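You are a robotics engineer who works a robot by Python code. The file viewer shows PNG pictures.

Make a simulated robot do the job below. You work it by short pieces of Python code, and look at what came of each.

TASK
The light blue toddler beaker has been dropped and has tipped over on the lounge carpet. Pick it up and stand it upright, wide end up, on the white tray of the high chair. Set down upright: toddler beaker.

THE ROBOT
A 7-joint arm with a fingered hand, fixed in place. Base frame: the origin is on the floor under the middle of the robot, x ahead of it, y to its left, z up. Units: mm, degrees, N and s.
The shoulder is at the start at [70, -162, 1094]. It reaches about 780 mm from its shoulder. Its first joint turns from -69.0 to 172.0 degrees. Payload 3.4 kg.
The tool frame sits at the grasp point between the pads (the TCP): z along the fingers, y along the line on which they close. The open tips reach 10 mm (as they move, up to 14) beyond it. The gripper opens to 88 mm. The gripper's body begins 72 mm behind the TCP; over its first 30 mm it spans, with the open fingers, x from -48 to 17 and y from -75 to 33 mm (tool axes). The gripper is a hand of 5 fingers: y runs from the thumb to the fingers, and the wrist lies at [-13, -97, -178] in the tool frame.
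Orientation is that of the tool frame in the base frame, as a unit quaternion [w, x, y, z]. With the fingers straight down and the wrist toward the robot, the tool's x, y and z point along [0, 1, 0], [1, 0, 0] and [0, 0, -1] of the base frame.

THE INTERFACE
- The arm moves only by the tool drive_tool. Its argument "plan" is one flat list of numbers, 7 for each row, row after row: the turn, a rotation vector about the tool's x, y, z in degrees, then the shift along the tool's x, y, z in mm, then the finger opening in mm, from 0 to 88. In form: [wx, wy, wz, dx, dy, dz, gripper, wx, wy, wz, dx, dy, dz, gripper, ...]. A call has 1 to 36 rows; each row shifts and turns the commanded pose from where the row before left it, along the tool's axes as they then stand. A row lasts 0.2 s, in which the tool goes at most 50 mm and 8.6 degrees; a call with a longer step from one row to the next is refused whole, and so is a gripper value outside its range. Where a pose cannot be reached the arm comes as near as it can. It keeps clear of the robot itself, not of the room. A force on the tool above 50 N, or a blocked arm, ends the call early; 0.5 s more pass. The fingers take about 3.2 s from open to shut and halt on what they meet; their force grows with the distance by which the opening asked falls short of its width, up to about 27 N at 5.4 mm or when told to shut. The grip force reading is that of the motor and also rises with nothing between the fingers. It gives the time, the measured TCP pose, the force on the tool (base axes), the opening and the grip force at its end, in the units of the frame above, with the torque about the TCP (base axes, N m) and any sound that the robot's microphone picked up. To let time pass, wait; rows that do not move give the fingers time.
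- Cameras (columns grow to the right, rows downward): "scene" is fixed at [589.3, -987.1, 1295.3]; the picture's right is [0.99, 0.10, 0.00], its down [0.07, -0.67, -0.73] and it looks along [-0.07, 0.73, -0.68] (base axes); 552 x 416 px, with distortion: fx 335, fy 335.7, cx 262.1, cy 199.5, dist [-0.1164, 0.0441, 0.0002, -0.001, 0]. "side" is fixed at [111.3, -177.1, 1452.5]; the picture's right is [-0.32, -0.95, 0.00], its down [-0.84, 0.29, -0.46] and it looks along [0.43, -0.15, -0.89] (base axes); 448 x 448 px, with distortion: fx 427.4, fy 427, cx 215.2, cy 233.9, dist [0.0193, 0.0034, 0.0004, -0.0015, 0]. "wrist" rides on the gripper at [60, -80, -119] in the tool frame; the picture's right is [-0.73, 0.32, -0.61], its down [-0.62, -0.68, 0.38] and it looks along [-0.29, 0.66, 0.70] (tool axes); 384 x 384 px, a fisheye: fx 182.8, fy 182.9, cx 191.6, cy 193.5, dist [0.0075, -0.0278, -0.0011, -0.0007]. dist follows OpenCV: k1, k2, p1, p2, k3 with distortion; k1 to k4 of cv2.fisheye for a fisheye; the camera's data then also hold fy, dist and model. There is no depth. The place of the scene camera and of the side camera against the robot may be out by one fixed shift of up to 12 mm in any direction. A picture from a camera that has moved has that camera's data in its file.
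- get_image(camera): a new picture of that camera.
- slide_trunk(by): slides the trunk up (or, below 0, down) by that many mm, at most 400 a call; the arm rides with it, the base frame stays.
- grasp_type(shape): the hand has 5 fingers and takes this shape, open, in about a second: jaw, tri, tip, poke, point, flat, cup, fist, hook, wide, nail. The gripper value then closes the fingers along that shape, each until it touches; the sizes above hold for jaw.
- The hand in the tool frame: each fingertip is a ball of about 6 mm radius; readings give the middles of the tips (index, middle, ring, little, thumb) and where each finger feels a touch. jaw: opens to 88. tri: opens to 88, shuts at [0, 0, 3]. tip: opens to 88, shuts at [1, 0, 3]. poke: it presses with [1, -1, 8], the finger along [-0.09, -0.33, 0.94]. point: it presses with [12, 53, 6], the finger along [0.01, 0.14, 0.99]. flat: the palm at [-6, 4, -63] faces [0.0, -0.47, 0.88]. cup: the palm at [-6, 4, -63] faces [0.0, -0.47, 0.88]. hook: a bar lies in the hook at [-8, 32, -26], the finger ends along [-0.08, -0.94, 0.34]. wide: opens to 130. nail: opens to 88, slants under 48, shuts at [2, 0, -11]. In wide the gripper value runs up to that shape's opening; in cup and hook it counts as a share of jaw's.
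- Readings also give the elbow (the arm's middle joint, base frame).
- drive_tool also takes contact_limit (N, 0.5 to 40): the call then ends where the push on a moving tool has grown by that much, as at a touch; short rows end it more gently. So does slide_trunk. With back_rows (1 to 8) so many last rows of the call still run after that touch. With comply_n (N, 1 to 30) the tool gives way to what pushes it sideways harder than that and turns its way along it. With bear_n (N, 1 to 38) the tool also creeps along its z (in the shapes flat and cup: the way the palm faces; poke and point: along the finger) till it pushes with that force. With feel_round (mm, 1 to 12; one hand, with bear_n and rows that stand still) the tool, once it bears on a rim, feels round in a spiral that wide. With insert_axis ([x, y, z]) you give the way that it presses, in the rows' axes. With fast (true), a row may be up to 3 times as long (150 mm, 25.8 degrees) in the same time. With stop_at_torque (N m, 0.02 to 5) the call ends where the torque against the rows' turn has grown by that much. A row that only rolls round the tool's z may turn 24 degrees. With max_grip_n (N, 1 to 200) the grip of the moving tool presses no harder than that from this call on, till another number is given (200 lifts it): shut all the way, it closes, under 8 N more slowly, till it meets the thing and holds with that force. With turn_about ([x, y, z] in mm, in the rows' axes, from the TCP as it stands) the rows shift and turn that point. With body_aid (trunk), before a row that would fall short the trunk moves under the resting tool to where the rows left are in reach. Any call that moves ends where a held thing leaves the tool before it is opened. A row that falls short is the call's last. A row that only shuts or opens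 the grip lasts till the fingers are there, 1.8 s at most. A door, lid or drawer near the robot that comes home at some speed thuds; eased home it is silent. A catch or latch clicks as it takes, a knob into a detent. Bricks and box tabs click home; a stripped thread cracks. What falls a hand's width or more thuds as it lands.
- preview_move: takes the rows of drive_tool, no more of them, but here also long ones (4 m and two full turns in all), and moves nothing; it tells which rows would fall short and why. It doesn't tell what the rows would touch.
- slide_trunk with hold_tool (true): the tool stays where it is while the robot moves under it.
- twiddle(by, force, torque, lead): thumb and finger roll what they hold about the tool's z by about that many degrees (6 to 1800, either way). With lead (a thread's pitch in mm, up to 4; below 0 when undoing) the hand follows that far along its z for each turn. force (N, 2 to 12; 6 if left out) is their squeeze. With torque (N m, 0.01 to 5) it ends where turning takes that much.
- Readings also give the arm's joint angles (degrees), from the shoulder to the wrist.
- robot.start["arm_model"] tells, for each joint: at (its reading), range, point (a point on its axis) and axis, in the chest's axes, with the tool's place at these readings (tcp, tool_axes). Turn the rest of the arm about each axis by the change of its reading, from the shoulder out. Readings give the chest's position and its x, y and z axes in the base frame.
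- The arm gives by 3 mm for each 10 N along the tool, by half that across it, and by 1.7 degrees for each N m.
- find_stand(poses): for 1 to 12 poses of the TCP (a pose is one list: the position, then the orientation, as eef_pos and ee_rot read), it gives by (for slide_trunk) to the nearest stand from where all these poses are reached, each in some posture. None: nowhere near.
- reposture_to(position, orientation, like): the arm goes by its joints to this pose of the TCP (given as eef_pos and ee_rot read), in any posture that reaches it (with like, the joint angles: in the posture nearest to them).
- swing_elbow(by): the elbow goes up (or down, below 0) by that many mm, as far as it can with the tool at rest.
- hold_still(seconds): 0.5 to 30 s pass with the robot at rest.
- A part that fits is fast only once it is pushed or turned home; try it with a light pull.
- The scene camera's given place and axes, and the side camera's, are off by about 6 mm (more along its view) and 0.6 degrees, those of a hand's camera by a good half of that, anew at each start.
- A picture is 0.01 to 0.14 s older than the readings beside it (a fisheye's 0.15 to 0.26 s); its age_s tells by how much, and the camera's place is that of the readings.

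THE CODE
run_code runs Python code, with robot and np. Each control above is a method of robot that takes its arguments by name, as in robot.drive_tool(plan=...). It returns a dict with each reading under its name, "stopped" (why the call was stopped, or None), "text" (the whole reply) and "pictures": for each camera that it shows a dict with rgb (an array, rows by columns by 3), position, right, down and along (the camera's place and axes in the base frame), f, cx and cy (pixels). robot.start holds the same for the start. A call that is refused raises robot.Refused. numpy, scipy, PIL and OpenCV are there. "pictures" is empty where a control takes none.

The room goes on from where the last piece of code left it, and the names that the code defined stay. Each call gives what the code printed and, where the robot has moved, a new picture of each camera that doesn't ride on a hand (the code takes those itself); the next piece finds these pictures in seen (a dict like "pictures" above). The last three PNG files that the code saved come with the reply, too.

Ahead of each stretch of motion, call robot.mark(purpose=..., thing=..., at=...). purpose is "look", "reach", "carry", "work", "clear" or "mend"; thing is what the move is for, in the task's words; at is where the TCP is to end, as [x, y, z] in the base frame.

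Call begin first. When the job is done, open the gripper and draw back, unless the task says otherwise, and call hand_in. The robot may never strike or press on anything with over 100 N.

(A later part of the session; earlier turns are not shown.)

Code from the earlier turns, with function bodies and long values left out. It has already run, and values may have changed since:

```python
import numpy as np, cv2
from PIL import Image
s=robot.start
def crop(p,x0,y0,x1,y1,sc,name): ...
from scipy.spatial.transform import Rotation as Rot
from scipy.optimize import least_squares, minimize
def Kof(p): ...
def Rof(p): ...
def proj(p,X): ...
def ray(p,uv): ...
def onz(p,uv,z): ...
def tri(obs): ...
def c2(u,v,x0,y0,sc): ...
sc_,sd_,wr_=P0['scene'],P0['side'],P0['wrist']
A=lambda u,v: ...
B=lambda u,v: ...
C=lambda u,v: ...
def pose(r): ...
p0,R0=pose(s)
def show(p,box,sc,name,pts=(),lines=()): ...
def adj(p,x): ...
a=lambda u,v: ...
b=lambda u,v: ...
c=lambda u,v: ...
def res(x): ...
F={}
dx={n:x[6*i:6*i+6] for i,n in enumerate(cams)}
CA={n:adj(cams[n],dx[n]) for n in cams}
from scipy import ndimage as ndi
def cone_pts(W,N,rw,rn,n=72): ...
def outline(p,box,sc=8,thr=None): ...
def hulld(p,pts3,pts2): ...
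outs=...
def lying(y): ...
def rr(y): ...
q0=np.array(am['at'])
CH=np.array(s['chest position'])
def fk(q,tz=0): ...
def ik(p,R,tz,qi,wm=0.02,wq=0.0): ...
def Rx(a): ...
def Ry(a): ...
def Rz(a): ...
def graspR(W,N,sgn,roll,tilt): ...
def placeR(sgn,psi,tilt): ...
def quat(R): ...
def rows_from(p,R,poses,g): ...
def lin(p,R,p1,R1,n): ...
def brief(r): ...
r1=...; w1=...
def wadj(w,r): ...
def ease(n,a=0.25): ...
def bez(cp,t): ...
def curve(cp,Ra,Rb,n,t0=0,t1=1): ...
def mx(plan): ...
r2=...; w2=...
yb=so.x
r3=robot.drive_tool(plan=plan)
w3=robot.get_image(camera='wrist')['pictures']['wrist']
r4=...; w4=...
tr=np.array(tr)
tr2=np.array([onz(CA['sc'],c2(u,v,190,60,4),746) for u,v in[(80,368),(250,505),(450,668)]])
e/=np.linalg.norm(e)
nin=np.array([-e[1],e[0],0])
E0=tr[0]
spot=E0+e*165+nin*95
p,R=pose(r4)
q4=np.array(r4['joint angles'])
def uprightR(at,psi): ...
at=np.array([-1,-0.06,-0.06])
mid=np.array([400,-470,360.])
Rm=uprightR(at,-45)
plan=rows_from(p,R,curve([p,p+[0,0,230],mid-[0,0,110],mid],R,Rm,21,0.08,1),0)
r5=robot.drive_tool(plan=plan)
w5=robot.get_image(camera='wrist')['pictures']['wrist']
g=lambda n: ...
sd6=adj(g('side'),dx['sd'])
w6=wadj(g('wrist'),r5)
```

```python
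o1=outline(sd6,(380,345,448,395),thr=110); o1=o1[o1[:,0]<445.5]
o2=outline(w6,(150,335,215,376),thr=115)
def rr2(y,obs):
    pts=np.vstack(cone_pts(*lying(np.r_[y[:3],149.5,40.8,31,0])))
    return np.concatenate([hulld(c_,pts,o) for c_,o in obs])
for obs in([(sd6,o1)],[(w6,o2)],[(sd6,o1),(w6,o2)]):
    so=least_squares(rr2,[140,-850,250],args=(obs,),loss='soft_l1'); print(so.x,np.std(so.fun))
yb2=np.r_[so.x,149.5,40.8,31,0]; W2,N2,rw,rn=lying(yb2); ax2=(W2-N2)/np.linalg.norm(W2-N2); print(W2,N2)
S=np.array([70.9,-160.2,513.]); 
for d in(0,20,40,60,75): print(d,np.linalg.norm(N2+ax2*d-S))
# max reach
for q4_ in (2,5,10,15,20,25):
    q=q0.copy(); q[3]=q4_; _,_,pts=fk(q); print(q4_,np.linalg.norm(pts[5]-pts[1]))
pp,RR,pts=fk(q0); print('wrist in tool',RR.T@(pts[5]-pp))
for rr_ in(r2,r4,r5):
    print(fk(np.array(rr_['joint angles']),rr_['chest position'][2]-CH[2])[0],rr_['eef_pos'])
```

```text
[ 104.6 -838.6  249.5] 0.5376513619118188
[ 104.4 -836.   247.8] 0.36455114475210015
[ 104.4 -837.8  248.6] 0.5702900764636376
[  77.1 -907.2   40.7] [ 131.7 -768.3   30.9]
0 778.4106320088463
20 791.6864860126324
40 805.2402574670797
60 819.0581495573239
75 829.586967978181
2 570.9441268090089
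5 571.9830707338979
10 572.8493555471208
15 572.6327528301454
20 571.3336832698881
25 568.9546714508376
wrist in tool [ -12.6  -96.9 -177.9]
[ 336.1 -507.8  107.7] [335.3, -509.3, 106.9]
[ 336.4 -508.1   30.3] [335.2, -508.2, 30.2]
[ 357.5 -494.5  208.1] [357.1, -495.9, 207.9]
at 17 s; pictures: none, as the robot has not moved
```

```python
# failed grip: beaker pose in the tool frame
def free(y,L=149.5):
    a=np.array([-1,y[3],y[4]]); a/=np.linalg.norm(a); c_=np.array([0,y[1],y[2]]); return c_+a*(L-y[0]),c_-a*y[0]
def edgepts(w,box=(60,90,330,360),sc=4):
    x0,y0,x1,y1=box
    im=np.array(Image.fromarray(w['rgb'][y0:y1,x0:x1]).resize(((x1-x0)*sc,(y1-y0)*sc),Image.BICUBIC)).astype(float)
    return im
def fit_hand(w,r,pts,y0=(72,0,-4,0,-.05)):
    p,R=pose(r); cam=wadj(w,r)
    def f(y):
        Wt,Nt=free(y); return hulld(cam,np.vstack(cone_pts(p+R@Wt,p+R@Nt,40.8,31)),pts)
    so=least_squares(f,y0,loss='soft_l1',x_scale=[1,1,1,.01,.01]); return so.x,np.std(so.fun)
cc=lambda L:np.array([c2(u,v,60,90,3) for u,v in L])
print([round(float(v),3) for v in fit_hand(w3,r3,cc([(280,157),(350,206),(425,263),(500,319),(128,350),(200,412),(270,468),(320,507),(420,578),(470,611),(140,285),(180,226),(225,175),(540,638),(590,622),(630,590)]))[0]])
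print([round(float(v),3) for v in fit_hand(w4,r4,cc([(285,160),(350,211),(425,272),(490,325),(125,348),(200,420),(260,473),(295,503),(400,582),(460,625),(135,285),(180,229),(230,177),(540,660),(600,640),(640,600)]))[0]])
T=lambda X:R0.T@(X-p0)
for n,ob in {'th tip':[('sc',163,570),('wr',162,712)],'th IP':[('sc',160,510),('wr',228,668)],'th MCP':[('sc',178,365),('wr',372,590)],'ix DIP':[('sd',165,345),('wr',367,218)],'ix PIP':[('sd',207,318),('wr',425,207)],'ix MCP':[('sd',295,265),('wr',535,165)]}.items():
    X,e_=tri([(CA[k],c2(u,v,*{'sc':(110,80,10),'sd':(320,150,8),'wr':(130,140,5)}[k])) for k,u,v in ob]); print(n,T(X),e_)
h=np.r_[ax2[:2],0]; h/=np.linalg.norm(h); apex=N2-h*473; apex[2]=0; print('apex',apex)
def rolled(yaw):
    hh=np.array([np.cos(np.radians(yaw)),np.sin(np.radians(yaw)),0]); c_=apex+hh*(473+74.6); return lying(np.r_[c_[:2],yaw,149.5,40.8,31,0])
for yaw in (220,215,210,205,200,190,180):
    W_,N_,_,_=rolled(yaw); a_=(W_-N_)/149.5; R_=graspR(W_,N_,-1,0,0); p_=N_+a_*70+R_[:,2]*14
    q,e_=ik(p_,R_,-580,np.array(r4['joint angles']))
    print(yaw,p_,q,round(e_,1),robot.find_stand(poses=[list(map(float,p_))+quat(R_)])['by'],proj(CA['sc'],p_),proj(CA['sd'],p_))
show(w4,(130,140,290,310),5,'a.png'); show(w3,(130,140,290,310),5,'b.png')
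```

```text
[71.631, -1.128, -6.097, 0.028, 0.029]
[70.414, -5.421, -7.049, -0.021, 0.024]
th tip [  0.  -50.3   0.4] [0.6, 0.6]
th IP [  0.2 -45.3 -14.1] [2.1, 2.1]
th MCP [  4.6 -37.3 -43.6] [0.2, 0.2]
ix DIP [ 6.3 48.2 -6.7] [0.4, 0.4]
ix PIP [  4.9  42.8 -22.6] [1.0, 1.0]
ix MCP [  4.9  31.9 -52.4] [0.4, 0.4]
apex [ 304.6 -328.1    0. ]
220 [-111.9 -677.6   21.5] [-37.1  42.5  87.3  11.5  88.5 -45.1 -90.4] 17.2 None [[ 75.8 386.8]] [[412.1 477.5]]
215 [-140.8 -640.    21.5] [-41.8  38.7  78.8  11.9 103.4 -46.5 -90.7] 1.6 None [[ 73.3 375.1]] [[405.8 493.7]]
210 [-166.3 -600.    21.5] [-40.5  21.2  94.3  41.   76.7 -49.1 -70.6] 0.0 None [[ 72.1 363.3]] [[397.9 509.4]]
205 [-188.2 -557.9   21.5] [-40.4  10.8  96.4  54.2  72.  -49.4 -62.4] 0.0 None [[ 72.  351.7]] [[388.4 524.4]]
200 [-206.4 -514.1   21.5] [-39.7   1.8  98.8  64.   68.8 -49.5 -56.9] 0.0 None [[ 73.1 340.3]] [[377.4 538.4]]
190 [-230.9 -422.5   21.5] [-33.8 -13.5 108.8  78.7  62.7 -51.7 -52. ] 0.0 0.0 [[ 78.  318.5]] [[351.2 562.9]]
180 [-239.1 -328.1   21.5] [-66.  -23.   55.3  86.4  77.9 -12.1 -23.7] 9.8 0.0 [[ 86.3 298.4]] [[320.  581.2]]
at 17 s; pictures: scene, side, a.png, b.png
```

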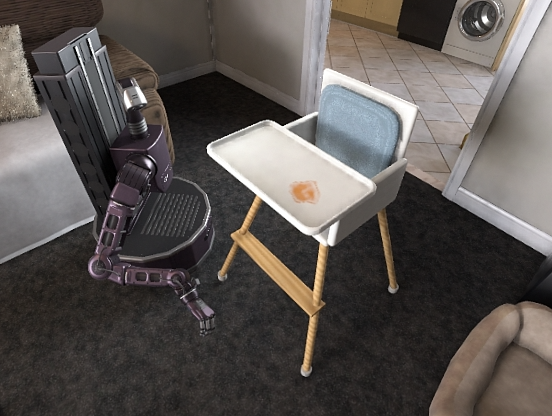

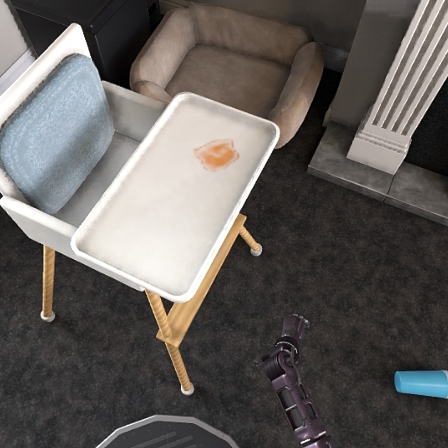

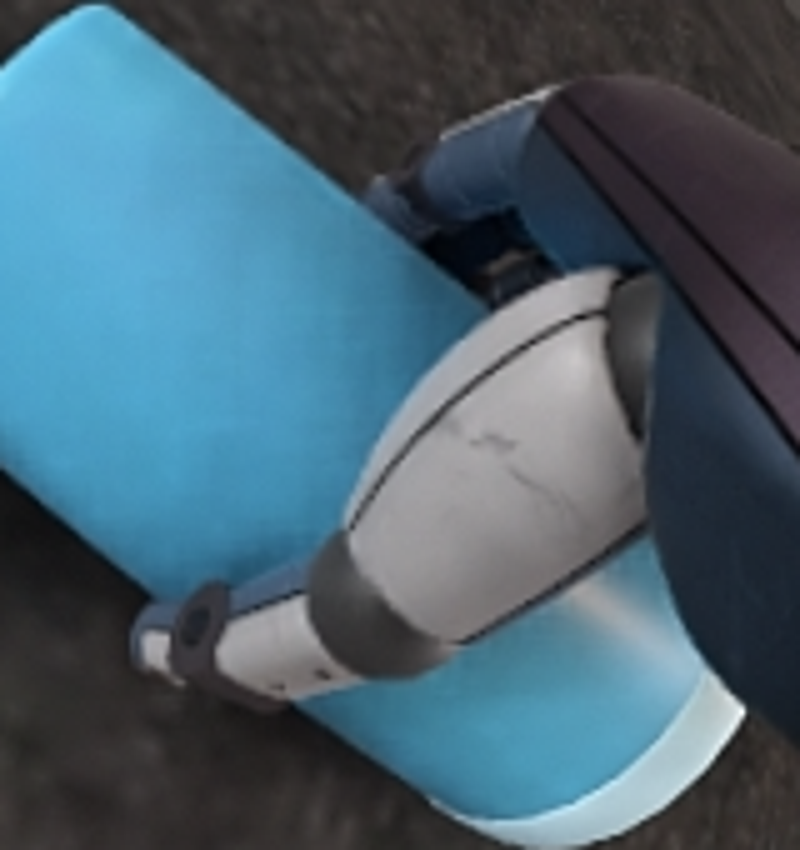

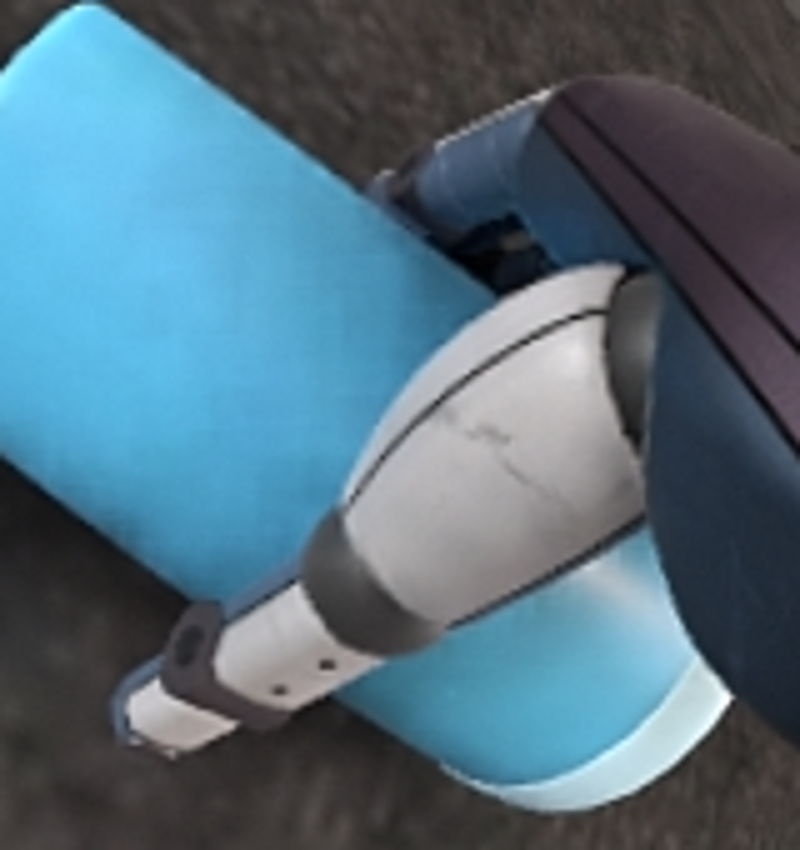

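```python
c2w,c3w=wadj(w2,r2),wadj(w3,r3)
def samp(c_,X):
    uv=proj(c_,X.reshape(-1,3)).reshape(X.shape[:2]+(2,)).astype(np.float32)
    return cv2.remap(c_['rgb'].astype(np.float32).mean(2),uv[...,0],uv[...,1],cv2.INTER_CUBIC),uv
for uvc in[(110,250),(150,330),(180,90),(60,150),(110,70)]:
    c0=onz(c3w,uvc,0); out=[]
    zs=np.arange(-20,20.1,1)
    for z in zs:
        gx,gy=np.meshgrid(np.arange(-30,30,.7),np.arange(-30,30,.7)); X=np.dstack([gx+c0[0],gy+c0[1],gx*0+z])
        a_,_=samp(c2w,X); b_,_=samp(c3w,X)
        a_=ndi.gaussian_filter(a_,2)-ndi.gaussian_filter(a_,8); b_=ndi.gaussian_filter(b_,2)-ndi.gaussian_filter(b_,8)
        out.append(np.corrcoef(a_.ravel(),b_.ravel())[0,1])
    print(uvc,c0,zs[np.argmax(out)],round(max(out),2))
# joint fit: beaker, wrist camera offset (tool frame), fingertips
def wadj2(w,r,d):
    p,R=pose(r); return adj(w,np.r_[R@d[:3],R@d[3:]])
e3=cc([(280,157),(350,206),(425,263),(500,319),(128,350),(200,412),(270,468),(320,507),(420,578),(470,611),(140,285),(180,226),(225,175),(540,638),(590,622),(630,590)])
tipobs=[(wr_,s,0,c2(342,232,130,140,5)),(wr_,s,1,c2(392,278,130,140,5)),(wr_,s,2,c2(443,316,130,140,5)),(wr_,s,4,c2(158,714,130,140,5)),(w4,r4,4,c2(175,637,130,140,5))]
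def f(y):
    d=y[7:]; pts=np.vstack(cone_pts(*lying(y[:7])))
    r_=[hulld(wadj2(w1,r1,d),pts,outs['w1'][::8]),hulld(wadj2(w2,r2,d),pts,outs['w2'][:17]),hulld(wadj2(w3,r3,d),pts,e3),hulld(wadj2(wr_,s,d),pts,outs['wr'][::8]),d[:3]/3,d[3:]/.35]
    for w_,rd,i,uv in tipobs:
        p_,R_=pose(rd); r_.append((proj(wadj2(w_,rd,d),p_+R_@np.array(rd['fingertips'][i]))[0]-uv)/1.5)
    return np.concatenate(r_)
so=least_squares(f,np.r_[yb,np.zeros(6)]); print(so.x,np.sqrt(np.diag(np.linalg.inv(so.jac.T@so.jac))),np.std(so.fun))
W_,N_,_,_=lying(so.x[:7]); p_,R_=pose(r3); print(R_.T@(W_-p_),R_.T@(N_-p_))
```

```text
(110, 250) [ 336.1 -447.5    0. ] 20.0 0.92
(150, 330) [ 259.5 -453.6    0. ] 9.0 0.97
(180, 90) [ 572.5 -621.5    0. ] 2.0 0.96
(60, 150) [ 430.8 -418.2    0. ] -4.0 0.95
(110, 70) [ 579.1 -484.6    0. ] 0.0 0.98
[ 333.9 -511.9  220.   147.1   41.8   32.4   -3.9   -1.9    0.7    1.1
   -0.    -0.2   -0.1] [0.7 1.3 0.4 1.4 0.6 0.4 2.  0.9 1.1 1.3 0.1 0.1 0.3] 0.757871145020665
[-77.3   1.5  -6.7] [69.6  3.1  1.3]
at 17 s; pictures: none, as the robot has not moved
```

```python
dW=so.x[7:].copy(); DIM=[148,41.5,32,-2.5]
def rr2(y,obs):
    pts=np.vstack(cone_pts(*lying(np.r_[y[:3],DIM])))
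    return np.concatenate([hulld(c_,pts,o) for c_,o in obs])
w6=wadj2(g('wrist'),r5,dW); o2=outline(w6,(150,335,215,376),thr=115)
for obs in([(sd6,o1)],[(w6,o2)],[(sd6,o1),(w6,o2)]):
    so2=least_squares(rr2,[105,-838,249],args=(obs,),loss='soft_l1'); print(so2.x,np.std(so2.fun))
yb2=np.r_[so2.x,DIM]; W2,N2,rw,rn=lying(yb2); ax2=(W2-N2)/np.linalg.norm(W2-N2)
WR=np.array([-12.6,-96.9,-177.9]); TIPS=np.array(s['fingertips'])
def nudgeR(m,phi,pitch=0):
    u=(m-S)/np.linalg.norm(m-S); xd=np.array([0,0,-1.]); xd-=u*(u@xd); xd/=np.linalg.norm(xd)
    ut=TIPS[1]-WR; ut/=np.linalg.norm(ut); xt=np.array([1.,0,0]); xt-=ut*(ut@xt); xt/=np.linalg.norm(xt)
    return np.c_[xd,np.cross(u,xd),u]@Ry(pitch)@Rz(phi)@np.c_[xt,np.cross(ut,xt),ut].T
def bframe(W_,N_):
    a=(W_-N_)/np.linalg.norm(W_-N_); sd=np.cross([0,0,1.],a); sd/=np.linalg.norm(sd); return a,sd,np.cross(a,sd)
def rel(X,W_,N_):
    a,sd,u=bframe(W_,N_); v=np.atleast_2d(X)-N_; d=v@a
    return np.c_[d,np.degrees(np.arctan2(v@u,v@sd)),np.hypot(v@u,v@sd)-(rn+(rw-rn)*d/148)-6]
a_,sd2,u2=bframe(W2,N2); print(N2,a_,sd2,u2)
m=N2+a_*18+39*(np.cos(np.radians(20))*sd2+np.sin(np.radians(20))*u2)
Rn=nudgeR(m,0); robot.mark(purpose='mend',thing='toddler beaker',at=[float(v) for v in m-Rn@TIPS[1]])
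r6=robot.slide_trunk(by=-61); brief(r6)
p,R=pose(r6); S[2]=r6['chest position'][2]
for dd,th in((18,20),(18,0),(28,20),(38,20)):
  m=N2+a_*dd+39*(np.cos(np.radians(th))*sd2+np.sin(np.radians(th))*u2)
  for phi in(0,25):
    Rn=nudgeR(m,phi); pn=m-Rn@TIPS[1]
    print(dd,th,phi,round(np.linalg.norm(m-S)),pn,np.round(Rn[:,0],2).tolist(),round(np.degrees(Rot.from_matrix(R.T@Rn).magnitude())))
    print(rel(TIPS@Rn.T+pn,W2,N2).round().tolist())
    print(robot.preview_move(plan=rows_from(p,R,lin(p,R,pn+[0,0,40],Rn,12)+lin(pn+[0,0,40],Rn,pn,Rn,4),88))['text'].split('\n')[0])
```

```text
[ 104.5 -839.2  249.3] 0.595495472926393
[ 104.5 -841.7  248. ] 0.29537850227482887
[ 104.7 -839.8  248.6] 0.5647240176941908
[ 131.7 -771.1   29.4] [-0.4 -0.9  0.1] [ 0.9 -0.4  0. ] [0.  0.1 1. ]
clock: 18.2
eef_pos: [355.8, -495.2, 147.8]
ee_rot: [0.244, 0.806, 0.527, -0.116]
wrist_force: [-0.6, 0.0, 0.7]
wrist_torque: [0.03, -0.05, -0.02]
grip_width: 0.0
grasp_force: 3.3
shape: jaw
fingertips: [[4.9, 3.2, 3.8], [-8.7, 4.1, 2.3], [-22.9, 2.0, -0.6], [-36.1, 3.3, -10.3], [-1.0, -3.4, 2.3]]
joint angles: [-28.1, 42.6, 16.3, 111.7, -7.1, -54.7, 35.5]
elbow: [-12.4, -377.9, 304.4]
trunk travel left (down, up): [0.0, 940.0]
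chest position: [1.2, -1.4, 513.8]
chest axes: [[1.0, 0.0, 0.0004], [0.0, 1.0, 0.0022], [-0.0004, -0.0022, 1.0]]
18 20 0 799 [ 118.  -772.4   56.3] [-0.08, 0.57, -0.82] 50
[[9.0, 5.0, -7.0], [18.0, 20.0, -0.0], [23.0, 32.0, 8.0], [17.0, 45.0, 26.0], [6.0, 143.0, 35.0]]
every row is in reach
18 20 25 799 [ 124.3 -762.7   44.3] [0.35, 0.57, -0.74] 35
[[6.0, 6.0, -1.0], [18.0, 20.0, -0.0], [25.0, 35.0, 3.0], [24.0, 52.0, 19.0], [-17.0, 160.0, 24.0]]
every row is in reach
18 0 0 809 [ 119.8 -774.4   43.4] [-0.08, 0.58, -0.81] 50
[[9.0, -17.0, -4.0], [18.0, -0.0, -0.0], [23.0, 16.0, 5.0], [17.0, 33.0, 19.0], [7.0, 150.0, 26.0]]
every row is in reach
18 0 25 809 [ 126.  -764.5   31.5] [0.34, 0.58, -0.74] 35
[[6.0, -13.0, 2.0], [18.0, 0.0, -0.0], [25.0, 17.0, -1.0], [24.0, 41.0, 11.0], [-17.0, 172.0, 19.0]]
every row is in reach
28 20 0 806 [ 114.5 -781.3   56.7] [-0.07, 0.57, -0.82] 50
[[19.0, 5.0, -8.0], [28.0, 20.0, -1.0], [33.0, 33.0, 7.0], [27.0, 45.0, 25.0], [15.0, 143.0, 34.0]]
every row is in reach
28 20 25 806 [ 120.9 -771.8   44.6] [0.35, 0.57, -0.75] 36
[[16.0, 6.0, -2.0], [28.0, 20.0, -1.0], [35.0, 35.0, 2.0], [34.0, 52.0, 19.0], [-8.0, 161.0, 23.0]]
every row is in reach
38 20 0 813 [ 111.1 -790.2   57.1] [-0.07, 0.56, -0.83] 50
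[[29.0, 5.0, -8.0], [38.0, 20.0, -1.0], [43.0, 33.0, 7.0], [37.0, 45.0, 25.0], [24.0, 143.0, 33.0]]
would fall short: row 16 (row 16: the arm is stretched; short by 9.0 mm and 0.0 degrees; no clear posture reaches the last pose from here; with body_aid the robot looks for a place from which the rows are in reach)
38 20 25 813 [ 117.5 -780.8   45. ] [0.36, 0.56, -0.75] 36
[[26.0, 6.0, -2.0], [38.0, 20.0, -1.0], [45.0, 35.0, 2.0], [43.0, 52.0, 18.0], [2.0, 161.0, 22.0]]
would fall short: row 16 (row 16: the arm is stretched; short by 9.0 mm and 0.0 degrees; no clear posture reaches the last pose from here; with body_aid the robot looks for a place from which the rows are in reach)
at 18 s; pictures: scene, side
```

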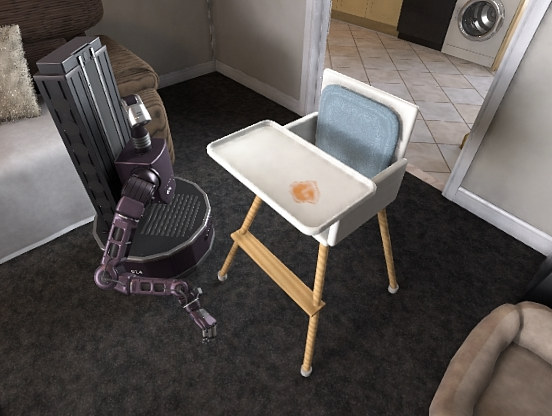

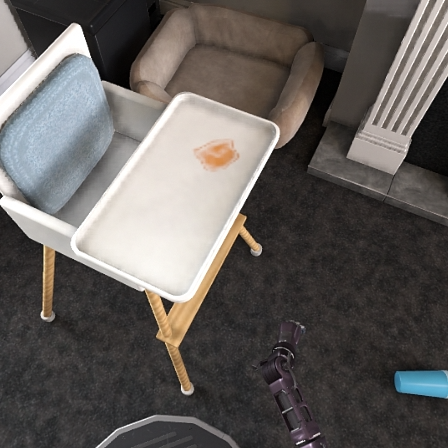

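```python
def tipat(W_,N_,dd,th,gap=0):
    a,sd,u=bframe(W_,N_); return N_+a*dd+(rn+(rw-rn)*dd/148+6+gap)*(np.cos(np.radians(th))*sd+np.sin(np.radians(th))*u)
mc=tipat(W2,N2,20,28); dirn=-sd2*np.cos(np.radians(30))+np.array([0,0,.5]); ms=mc-dirn*11
print(np.linalg.norm(mc-S),np.linalg.norm(ms-S))
Rn=nudgeR(ms,25); ps=ms-Rn@TIPS[1]; pw=ps-a_*38+[0,0,18]
path=curve([p,p+[-120,-50,0],pw-a_*90+[0,0,30],pw],R,Rn,16,0,.8)
for a1,b1 in path[-6:]: print(rel(TIPS@b1.T+a1,W2,N2).round().tolist(),(a1+b1@np.array([80,-89,-129]))[2].round())
plan=rows_from(p,R,path,88); print(mx(plan)); pv=robot.preview_move(plan=plan); print(pv['text'])
if 'every row' in pv['text']:
    robot.mark(purpose='mend',thing='toddler beaker',at=[float(v) for v in ps])
    r7=robot.drive_tool(plan=plan); brief(r7); print(pw)
    w7=wadj2(g('wrist'),r7,dW); show(w7,(100,130,280,310),5,'c.png',lines=cone_pts(W2,N2,rw,rn))
```

```text
796.4278101616305 803.4423822466067
[[-104.0, 47.0, 41.0], [-92.0, 52.0, 47.0], [-84.0, 57.0, 55.0], [-85.0, 63.0, 74.0], [-124.0, 125.0, 51.0]] 122.0
[[-79.0, 42.0, 29.0], [-68.0, 48.0, 35.0], [-60.0, 54.0, 42.0], [-62.0, 61.0, 62.0], [-102.0, 130.0, 43.0]] 111.0
[[-58.0, 36.0, 21.0], [-46.0, 43.0, 26.0], [-39.0, 51.0, 33.0], [-41.0, 59.0, 52.0], [-81.0, 135.0, 37.0]] 103.0
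[[-43.0, 31.0, 17.0], [-31.0, 39.0, 21.0], [-24.0, 48.0, 27.0], [-25.0, 58.0, 45.0], [-65.0, 139.0, 32.0]] 98.0
[[-33.0, 27.0, 14.0], [-21.0, 36.0, 18.0], [-14.0, 46.0, 24.0], [-16.0, 56.0, 42.0], [-56.0, 142.0, 29.0]] 95.0
[[-29.0, 26.0, 13.0], [-17.0, 35.0, 17.0], [-10.0, 45.0, 23.0], [-12.0, 56.0, 40.0], [-51.0, 143.0, 28.0]] 94.0
(np.float64(3.4895706232022827), np.float64(28.522404705288288))
every row is in reach
fingertips at the last pose, as now bent (base frame): [[148.0, -733.0, 52.0], [145.0, -741.0, 64.0], [139.0, -747.0, 76.0], [141.0, -750.0, 92.0], [141.0, -732.0, 59.0]]
clock: 21.9
eef_pos: [144.6, -733.2, 58.2]
ee_rot: [0.143, 0.806, 0.424, -0.387]
wrist_force: [0.2, 0.9, -0.2]
wrist_torque: [-0.01, -0.01, 0.01]
grip_width: 82.2
grasp_force: 0.0
shape: jaw
fingertips: [[5.4, 47.5, 3.0], [-9.4, 49.7, 3.3], [-23.6, 50.1, -0.3], [-36.7, 48.2, -15.8], [0.7, -50.4, 1.3]]
joint angles: [-26.4, 52.5, 15.3, 54.2, -1.4, -34.1, 27.0]
elbow: [14.9, -412.3, 337.0]
joints allow a turn about the tool's z of: [60.0, -20.0]
trunk travel left (down, up): [0.0, 940.0]
chest position: [1.1, -1.7, 513.7]
chest axes: [[1.0, 0.0, 0.0006], [0.0, 1.0, 0.0027], [-0.0006, -0.0027, 1.0]]
[ 144.2 -732.1   59.4]
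at 22 s; pictures: scene, side, c.png
```

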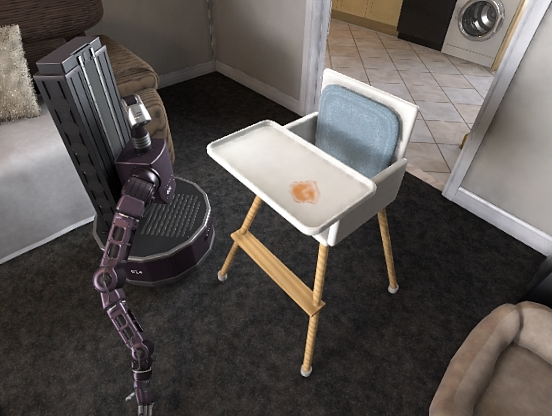

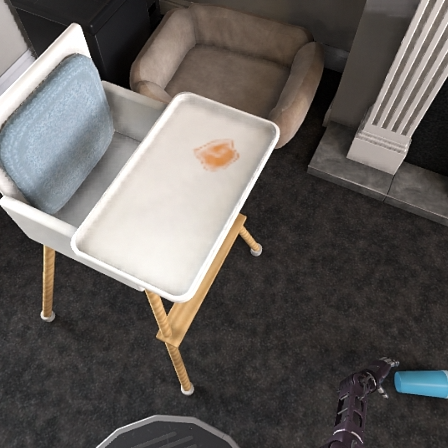

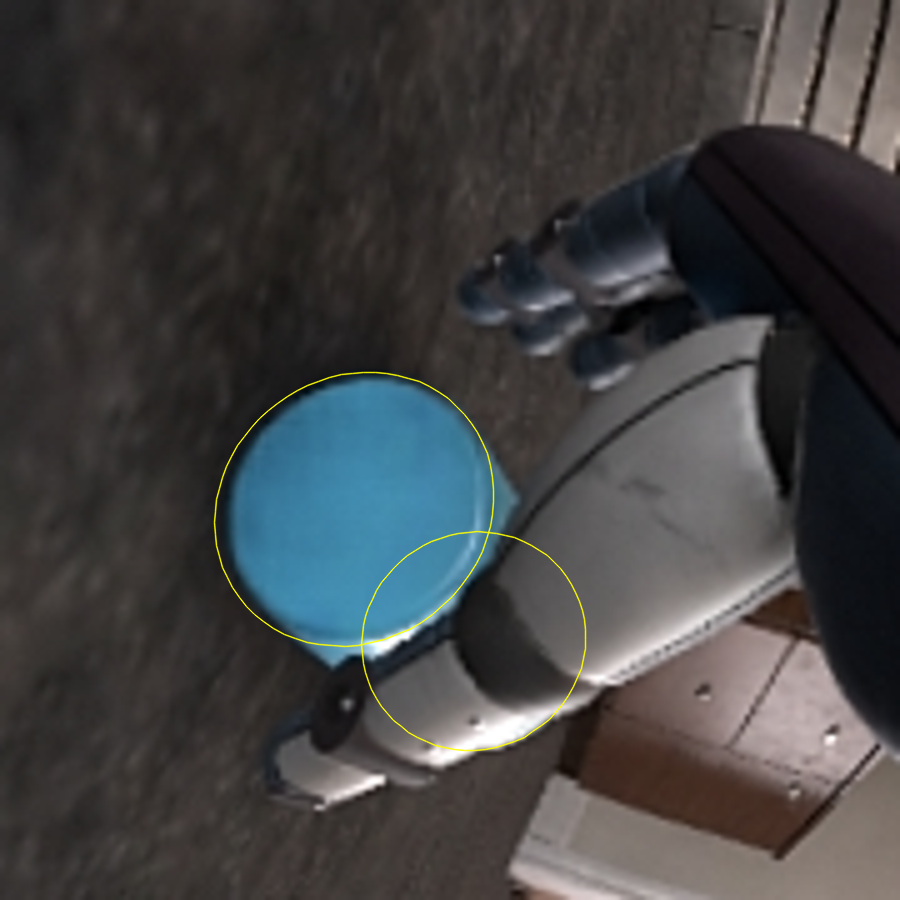

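```python
import time
DIM=[149,41.2,31,-0.5]; yb2=np.r_[so2.x,DIM]; W2,N2,rw,rn=lying(yb2)
mc=tipat(W2,N2,20,26); ms=mc-dirn*11; ps=ms-Rn@TIPS[1]; print(np.linalg.norm(ms-S))
path=curve([pw,ps],Rn,Rn,5)
plan=rows_from(pw,Rn,path,88)
stroke=[(ps+dirn*35,Rn),(ps+dirn*35+(-sd2*.77+[0,0,.64])*35,Rn),(ps+dirn*35+(-sd2*.77+[0,0,.64])*50-a_*8,Rn)]
plan2=rows_from(ps,Rn,stroke,88)
pv=robot.preview_move(plan=plan+plan2); print(pv['text'])
if 'every row' in pv['text']:
    robot.mark(purpose='mend',thing='toddler beaker',at=[float(v) for v in stroke[-1][0]])
    r8=robot.drive_tool(plan=plan); brief(r8); print(ps)
    p,R=pose(r8); rl=rel(np.array(r8['fingertips'])@R.T+p,W2,N2); print(rl)
    w8=wadj2(g('wrist'),r8,dW); show(w8,(100,130,280,310),4,'b.png',lines=cone_pts(W2,N2,rw,rn))
    if r8['stopped'] is None and rl[1,0]>14:
        r9=robot.drive_tool(plan=plan2); brief(r9)
        time.sleep(3.5)
        w9=wadj2(g('wrist'),r9,dW); show(w9,(0,0,384,384),2,'c.png')
```

```text
803.3652367973576
every row is in reach
fingertips at the last pose, as now bent (base frame): [[108.0, -762.0, 82.0], [106.0, -771.0, 92.0], [102.0, -778.0, 105.0], [104.0, -775.0, 125.0], [30.0, -705.0, 96.0]]
clock: 24.1
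eef_pos: [131.1, -767.4, 42.9]
ee_rot: [0.143, 0.806, 0.424, -0.387]
wrist_force: [0.2, -0.1, -0.5]
wrist_torque: [-0.03, -0.05, 0.01]
grip_width: 82.2
grasp_force: 0.1
shape: jaw
fingertips: [[5.4, 47.5, 3.0], [-9.4, 49.7, 3.3], [-23.6, 50.1, -0.3], [-36.7, 48.2, -15.8], [0.7, -50.4, 1.3]]
joint angles: [-9.0, 53.4, 7.4, 27.1, -1.3, -17.4, 20.9]
elbow: [72.2, -411.2, 328.5]
joints allow a turn about the tool's z of: [0.0, 0.0]
trunk travel left (down, up): [0.0, 940.0]
chest position: [1.1, -1.7, 513.7]
chest axes: [[1.0, 0.0, 0.0005], [0.0, 1.0, 0.0028], [-0.0005, -0.0028, 1.0]]
[ 130.3 -766.9   43.3]
[[  8.6   1.6   5.9]
 [ 19.9  14.2   6.9]
 [ 27.6  28.3  10.7]
 [ 26.2  44.6  23.7]
 [-14.7 161.3  17.3]]
clock: 25.4
eef_pos: [70.8, -734.2, 91.7]
ee_rot: [0.145, 0.807, 0.423, -0.385]
wrist_force: [0.2, 0.7, 0.4]
wrist_torque: [-0.03, 0.0, 0.0]
grip_width: 82.2
grasp_force: 0.0
shape: jaw
fingertips: [[5.4, 47.5, 3.0], [-9.4, 49.7, 3.3], [-23.6, 50.1, -0.3], [-36.7, 48.2, -15.8], [0.7, -50.4, 1.3]]
joint angles: [-50.4, 51.8, 28.9, 66.4, 1.9, -32.3, 31.4]
elbow: [-54.1, -413.1, 377.2]
joints allow a turn about the tool's z of: [90.0, -20.0]
trunk travel left (down, up): [0.0, 940.0]
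chest position: [1.0, -1.7, 513.7]
chest axes: [[1.0, 0.0, 0.0009], [0.0, 1.0, 0.0027], [-0.0009, -0.0027, 1.0]]
at 28 s; pictures: scene, side, b.png, c.png
```

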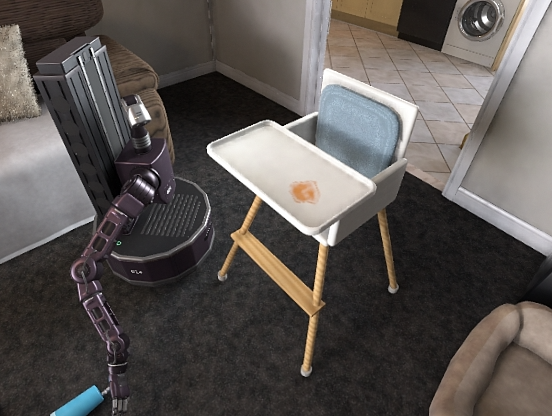

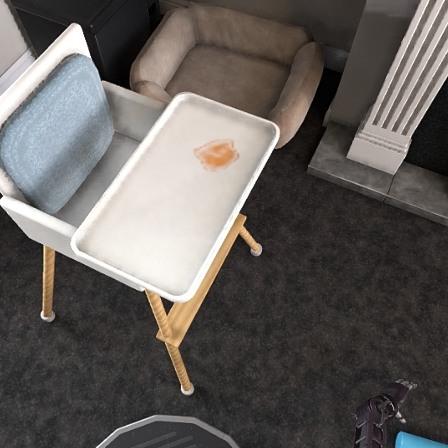

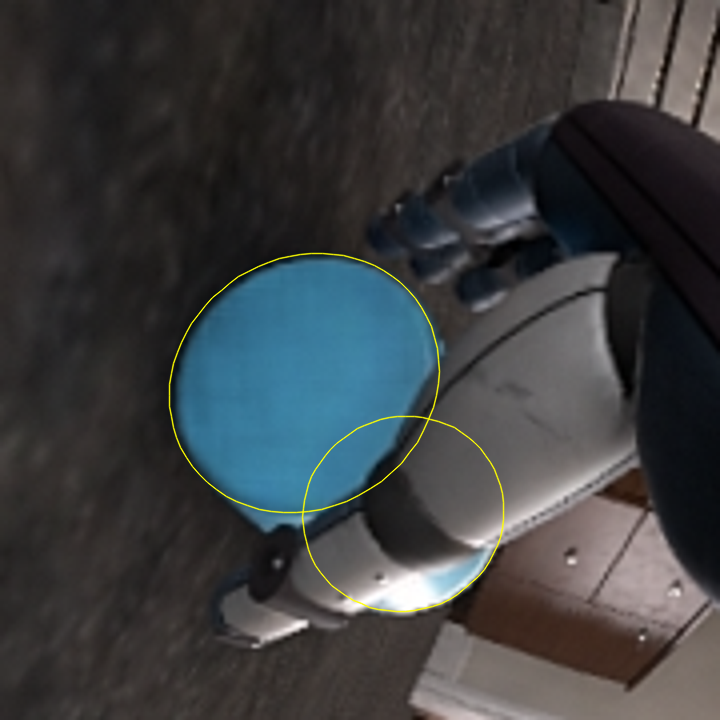

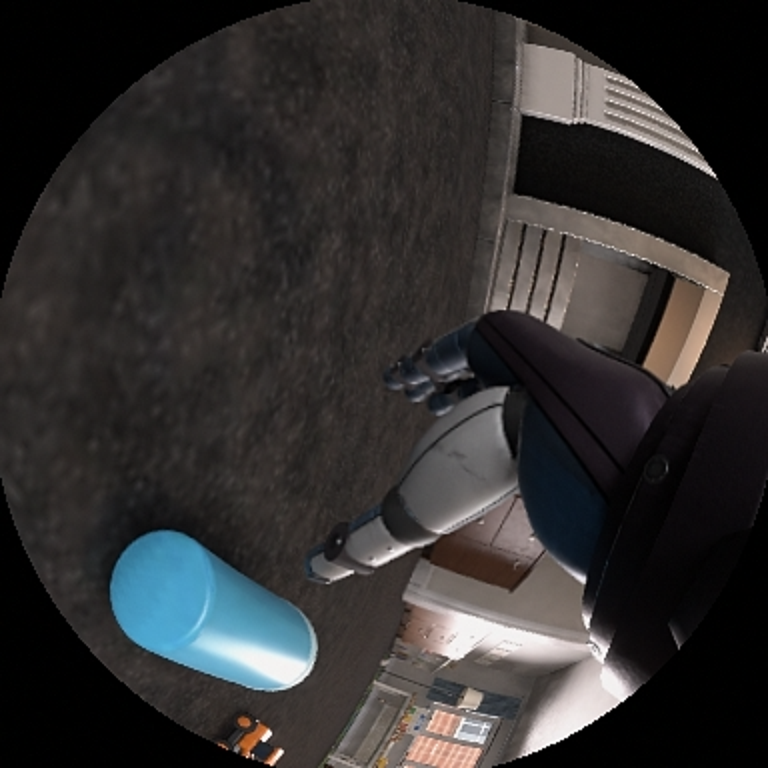

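```python
def blue_outline(p,box,sc=4,thr=45):
    x0,y0,x1,y1=box
    im=np.array(Image.fromarray(p['rgb'][y0:y1,x0:x1]).resize(((x1-x0)*sc,(y1-y0)*sc),Image.BICUBIC)).astype(float)
    m=(im[...,2]>125)
    m=ndi.binary_opening(m,iterations=sc)
    lab,n=ndi.label(m); i=np.argmax(np.bincount(lab.ravel())[1:])+1
    cs=max(cv2.findContours((lab==i).astype(np.uint8),cv2.RETR_EXTERNAL,cv2.CHAIN_APPROX_NONE)[0],key=len)[::sc*3,0]
    return (cs+.5)/sc-.5+[x0,y0]
w9=wadj2(g('wrist'),r9,dW); sc9=adj(g('scene'),dx['sc'])
oA=blue_outline(w9,(45,255,163,350)); oB=outline(sc9,(45,380,107,416),thr=95); oB=oB[oB[:,1]<413.5]
for obs in([(w9,oA)],[(sc9,oB)],[(w9,oA),(sc9,oB)]):
    so3=least_squares(rr2,[-60,-760,231],args=(obs,),loss='soft_l1'); print(so3.x,np.std(so3.fun))
yb3=np.r_[so3.x,DIM]; W3,N3,rw,rn=lying(yb3); a3,sd3,u3=bframe(W3,N3)
print(N3,W3,[round(np.linalg.norm(N3+a3*d-S)) for d in(0,25,50,75,110,149)])
print('toy',onz(w9,(119,360),0),onz(w9,(111,370),0))
show(w9,(30,240,180,384),6,'a.png',lines=cone_pts(W3,N3,rw,rn)); show(sc9,(0,260,160,416),5,'b.png',lines=cone_pts(W3,N3,rw,rn))
```

```text
[ -66.2 -746.8  230.7] 0.8020471305771736
[ -54.4 -730.7  232.9] 1.202066924890003
[ -65.5 -745.4  230.7] 2.3843516089446726
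[ -18.4 -687.9   30.4] [-112.6 -803.    40.6] [721, 736, 752, 768, 792, 819]
toy [-337.9 -869.9    0. ] [-366.  -835.3    0. ]
at 28 s; pictures: a.png, b.png
```

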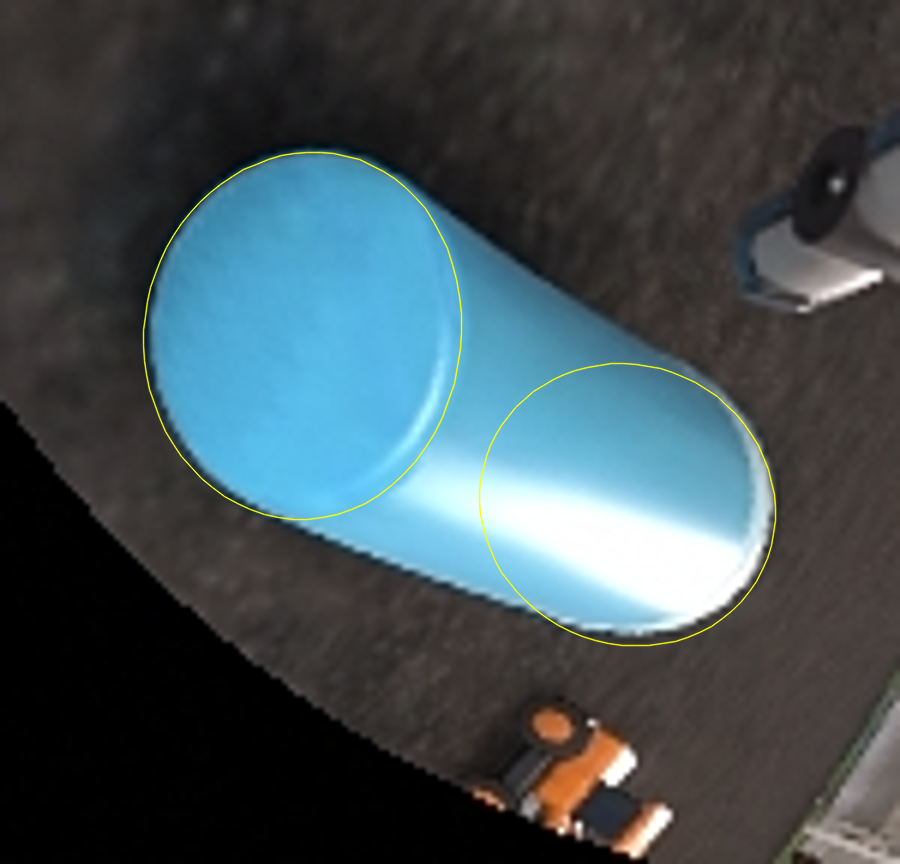

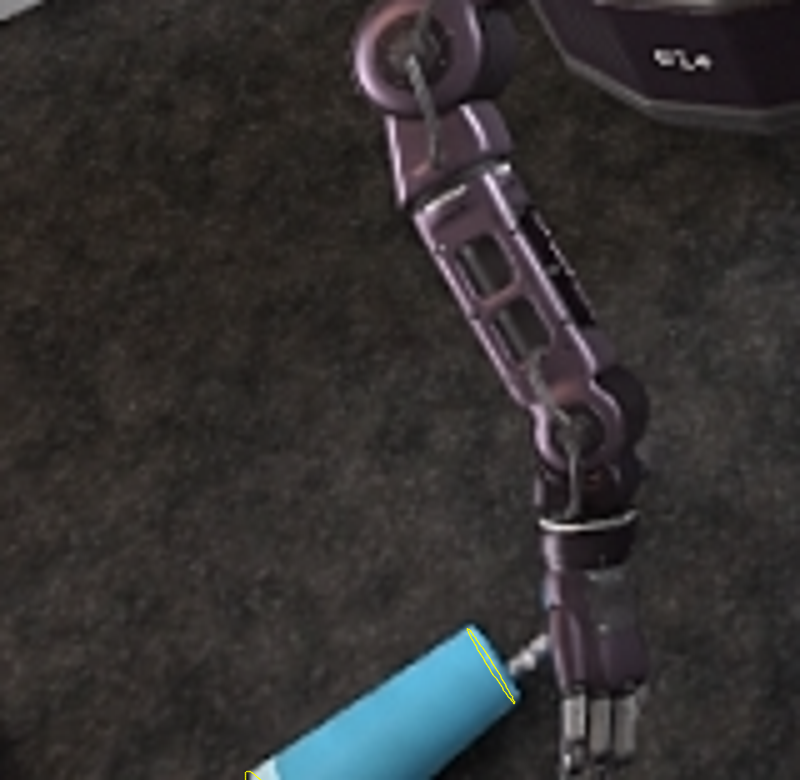

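```python
# apex from the two rest positions
h2=np.r_[ax2[:2],0];h2/=np.linalg.norm(h2);h3=np.r_[a3[:2],0];h3/=np.linalg.norm(h3)
t_=np.linalg.lstsq(np.c_[h2[:2],-h3[:2]],(N2-N3)[:2],rcond=None)[0]; print(t_); apex=N3-h3*t_[1]; apex[2]=0; RA=t_[1]; print(apex)
def rolled(yaw):
    hh=np.array([np.cos(np.radians(yaw)),np.sin(np.radians(yaw)),0]); c_=apex+hh*(RA+74.4); return lying(np.r_[c_[:2],yaw,DIM])
p,R=pose(r9)
for yaw in (215,210,205,200,195,190,185):
    W_,N_,_,_=rolled(yaw); aa=(W_-N_)/149; R_=graspR(W_,N_,-1,0,0); p_=N_+aa*68+R_[:,2]*11
    pv=robot.preview_move(plan=rows_from(p,R,lin(p,R,p_+[0,0,75],R_,12)+lin(p_+[0,0,75],R_,p_,R_,4),88))
    print(yaw,p_,pv['text'].split('\n')[0])
```

```text
[549.8 554.4]
[ 332.7 -258.8    0. ]
215 [-177.7 -616.2   24.1] every row is in reach
210 [-206.9 -570.4   24.1] every row is in reach
205 [-232.  -522.2   24.1] would fall short: row 11, 12 (row 11: the arm would meet the robot's body; short by 19.0 mm and 3.0 degrees; another posture of the arm reaches the last pose; with body_aid the robot looks for a place from which the rows are in reach)
200 [-252.8 -471.9   24.1] would fall short: row 9, 10, 11, 12 (row 9: the arm would meet the robot's body; short by 29.0 mm and 4.0 degrees; another posture of the arm reaches the last pose; with body_aid the robot looks for a place from which the rows are in reach)
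195 [-269.2 -420.1   24.1] would fall short: row 7, 8, 9, 10, 11, 12 (row 7: the arm would meet the robot's body; short by 6.0 mm and 1.0 degrees; another posture of the arm reaches the last pose; with body_aid the robot looks for a place from which the rows are in reach)
190 [-281.  -367.    24.1] would fall short: row 7, 8, 9, 10, 11, 12 (row 7: the arm would meet the robot's body; short by 42.0 mm and 5.0 degrees; another posture of the arm reaches the last pose; with body_aid the robot looks for a place from which the rows are in reach)
185 [-288.1 -313.1   24.1] would fall short: row 7, 8, 9, 10, 11, 12 (row 7: joint 1, 7 at its end (1 is at the shoulder); short by 23.0 mm and 3.0 degrees; another posture of the arm reaches the last pose; with body_aid the robot looks for a place from which the rows are in reach)
at 28 s; pictures: scene, side
```

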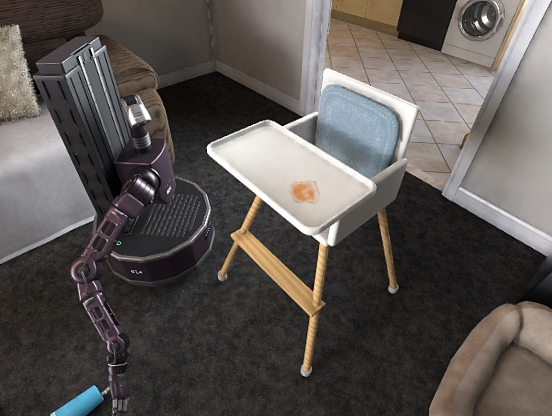

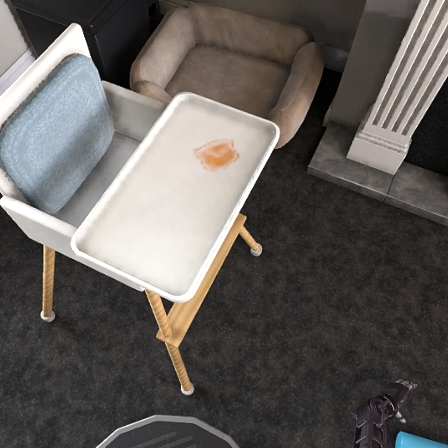

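```python
def pinch(W_,N_,d=40,tilt=-28,dep=4):
    a,sd,u=bframe(W_,N_); R_=graspR(W_,N_,-1,0,tilt); return N_+a*d-u*dep,R_
pp3,Rp3=pinch(W3,N3); print(pp3,np.linalg.norm(pp3+Rp3@WR-S)); print(rel(np.array(r4['fingertips'])@Rp3.T+pp3,W3,N3))
W4,N4,_,_=lying(np.r_[310,-490,240,DIM]); pp4,Rp4=pinch(W4,N4)
pre3=pp3-Rp3[:,2]*62
path=curve([p,p+[-30,35,12],pre3+[10,5,15],pre3],R,Rp3,8)
for a1,b1 in path: print(rel(TIPS@b1.T+a1,W3,N3)[:,2].round().tolist(),rel(a1+b1@np.array([66,-89,-129]),W3,N3))
drag=curve([pp3,pp3-a3*150+[0,0,25],pp4+[-100,-20,15],pp4],Rp3,Rp4,16)
print(robot.preview_move(plan=rows_from(p,R,path+lin(pre3,Rp3,pp3,Rp3,3)+drag,88))['text'])
q=np.array(r9['joint angles'])
for a1,b1 in ([path[-1],(pp3,Rp3)]+drag[3::4]):
    q,er=ik(a1,b1,-580.7,q,wm=0.005,wq=0.02); print(a1,q,round(er,1))
```

```text
[ -43.9 -719.    29.2] 559.5530162504095
[[  37.   -14.7   -2.4]
 [  49.    -4.4   -3.4]
 [  60.5   10.6   -4.3]
 [  66.    31.2    3.6]
 [  39.4 -170.6    0.1]]
[114.0, 120.0, 124.0, 136.0, 44.0] [[-150.3   89.7   92.9]]
[100.0, 105.0, 110.0, 123.0, 39.0] [[-148.9   97.6  101. ]]
[82.0, 88.0, 93.0, 107.0, 35.0] [[-143.8  105.7  110.6]]
[66.0, 72.0, 77.0, 93.0, 34.0] [[-136.1  112.3  119.3]]
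[52.0, 57.0, 63.0, 79.0, 35.0] [[-127.   117.4  126.2]]
[40.0, 45.0, 51.0, 67.0, 35.0] [[-117.6  121.2  130.5]]
[32.0, 37.0, 42.0, 59.0, 34.0] [[-110.5  123.2  131.4]]
[30.0, 34.0, 39.0, 56.0, 33.0] [[-107.9  123.7  131. ]]
every row is in reach
fingertips at the last pose, as now bent (base frame): [[368.0, -481.0, 24.0], [365.0, -493.0, 31.0], [360.0, -502.0, 41.0], [357.0, -503.0, 62.0], [283.0, -436.0, 28.0]]
[ -23.1 -693.6   81.8] [-66.   41.1  38.8  68.5  20.3 -11.8  26.7] 0.0
[ -43.9 -719.    29.2] [-48.7  48.2  18.1  37.2  19.7   6.6  32.8] 0.0
[  15.5 -655.2   35.8] [-55.6  35.6  35.5  72.1   5.4 -17.1  30.9] 0.0
[ 139.9 -553.6   40.3] [-45.9  28.4  29.8  98.6  -6.3 -44.5  30.3] 0.0
[ 265.7 -481.    35.9] [-25.2  25.4  16.7 101.1 -15.  -60.7  25.9] 0.0
[ 327.1 -460.4   29.2] [-13.8  24.   10.9  94.6 -18.2 -62.8  24.1] 0.0
at 28 s; pictures: scene, side
```

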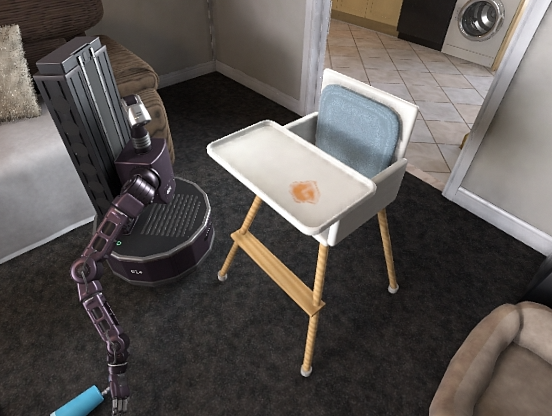

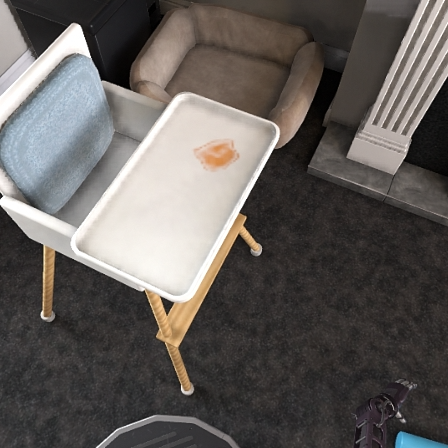

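```python
robot.mark(purpose='mend',thing='toddler beaker',at=[float(v) for v in pp3])
plan=rows_from(p,R,path,88); print(mx(plan))
r10=robot.drive_tool(plan=plan); brief(r10); print(pre3)
w10=wadj2(g('wrist'),r10,dW); show(w10,(80,130,290,340),4,'c.png',lines=cone_pts(W3,N3,rw,rn))
p,R=pose(r10)
sc10=adj(g('scene'),dx['sc']); show(sc10,(40,340,130,416),10,'b.png',pts=np.array(r10['fingertips'])@R.T+p,lines=cone_pts(W3,N3,rw,rn))
```

```text
(np.float64(2.7789285095802163), np.float64(21.015899554173128))
clock: 30.0
eef_pos: [-23.2, -694.9, 83.1]
ee_rot: [0.118, 0.868, 0.413, -0.25]
wrist_force: [-0.4, 0.3, -0.8]
wrist_torque: [-0.02, 0.0, 0.0]
grip_width: 82.2
grasp_force: 0.2
shape: jaw
fingertips: [[5.4, 47.5, 3.0], [-9.4, 49.7, 3.3], [-23.6, 50.1, -0.3], [-36.7, 48.2, -15.8], [0.7, -50.4, 1.3]]
joint angles: [-64.9, 39.6, 41.3, 69.4, 25.8, -13.2, 17.9]
elbow: [-125.4, -371.9, 400.3]
joints allow a turn about the tool's z of: [30.0, 0.0]
trunk travel left (down, up): [0.0, 940.0]
chest position: [0.7, -1.6, 513.3]
chest axes: [[1.0, 0.0, 0.0013], [0.0, 1.0, 0.0026], [-0.0013, -0.0026, 1.0]]
[ -23.1 -693.6   81.8]
at 30 s; pictures: scene, side, c.png, b.png
```

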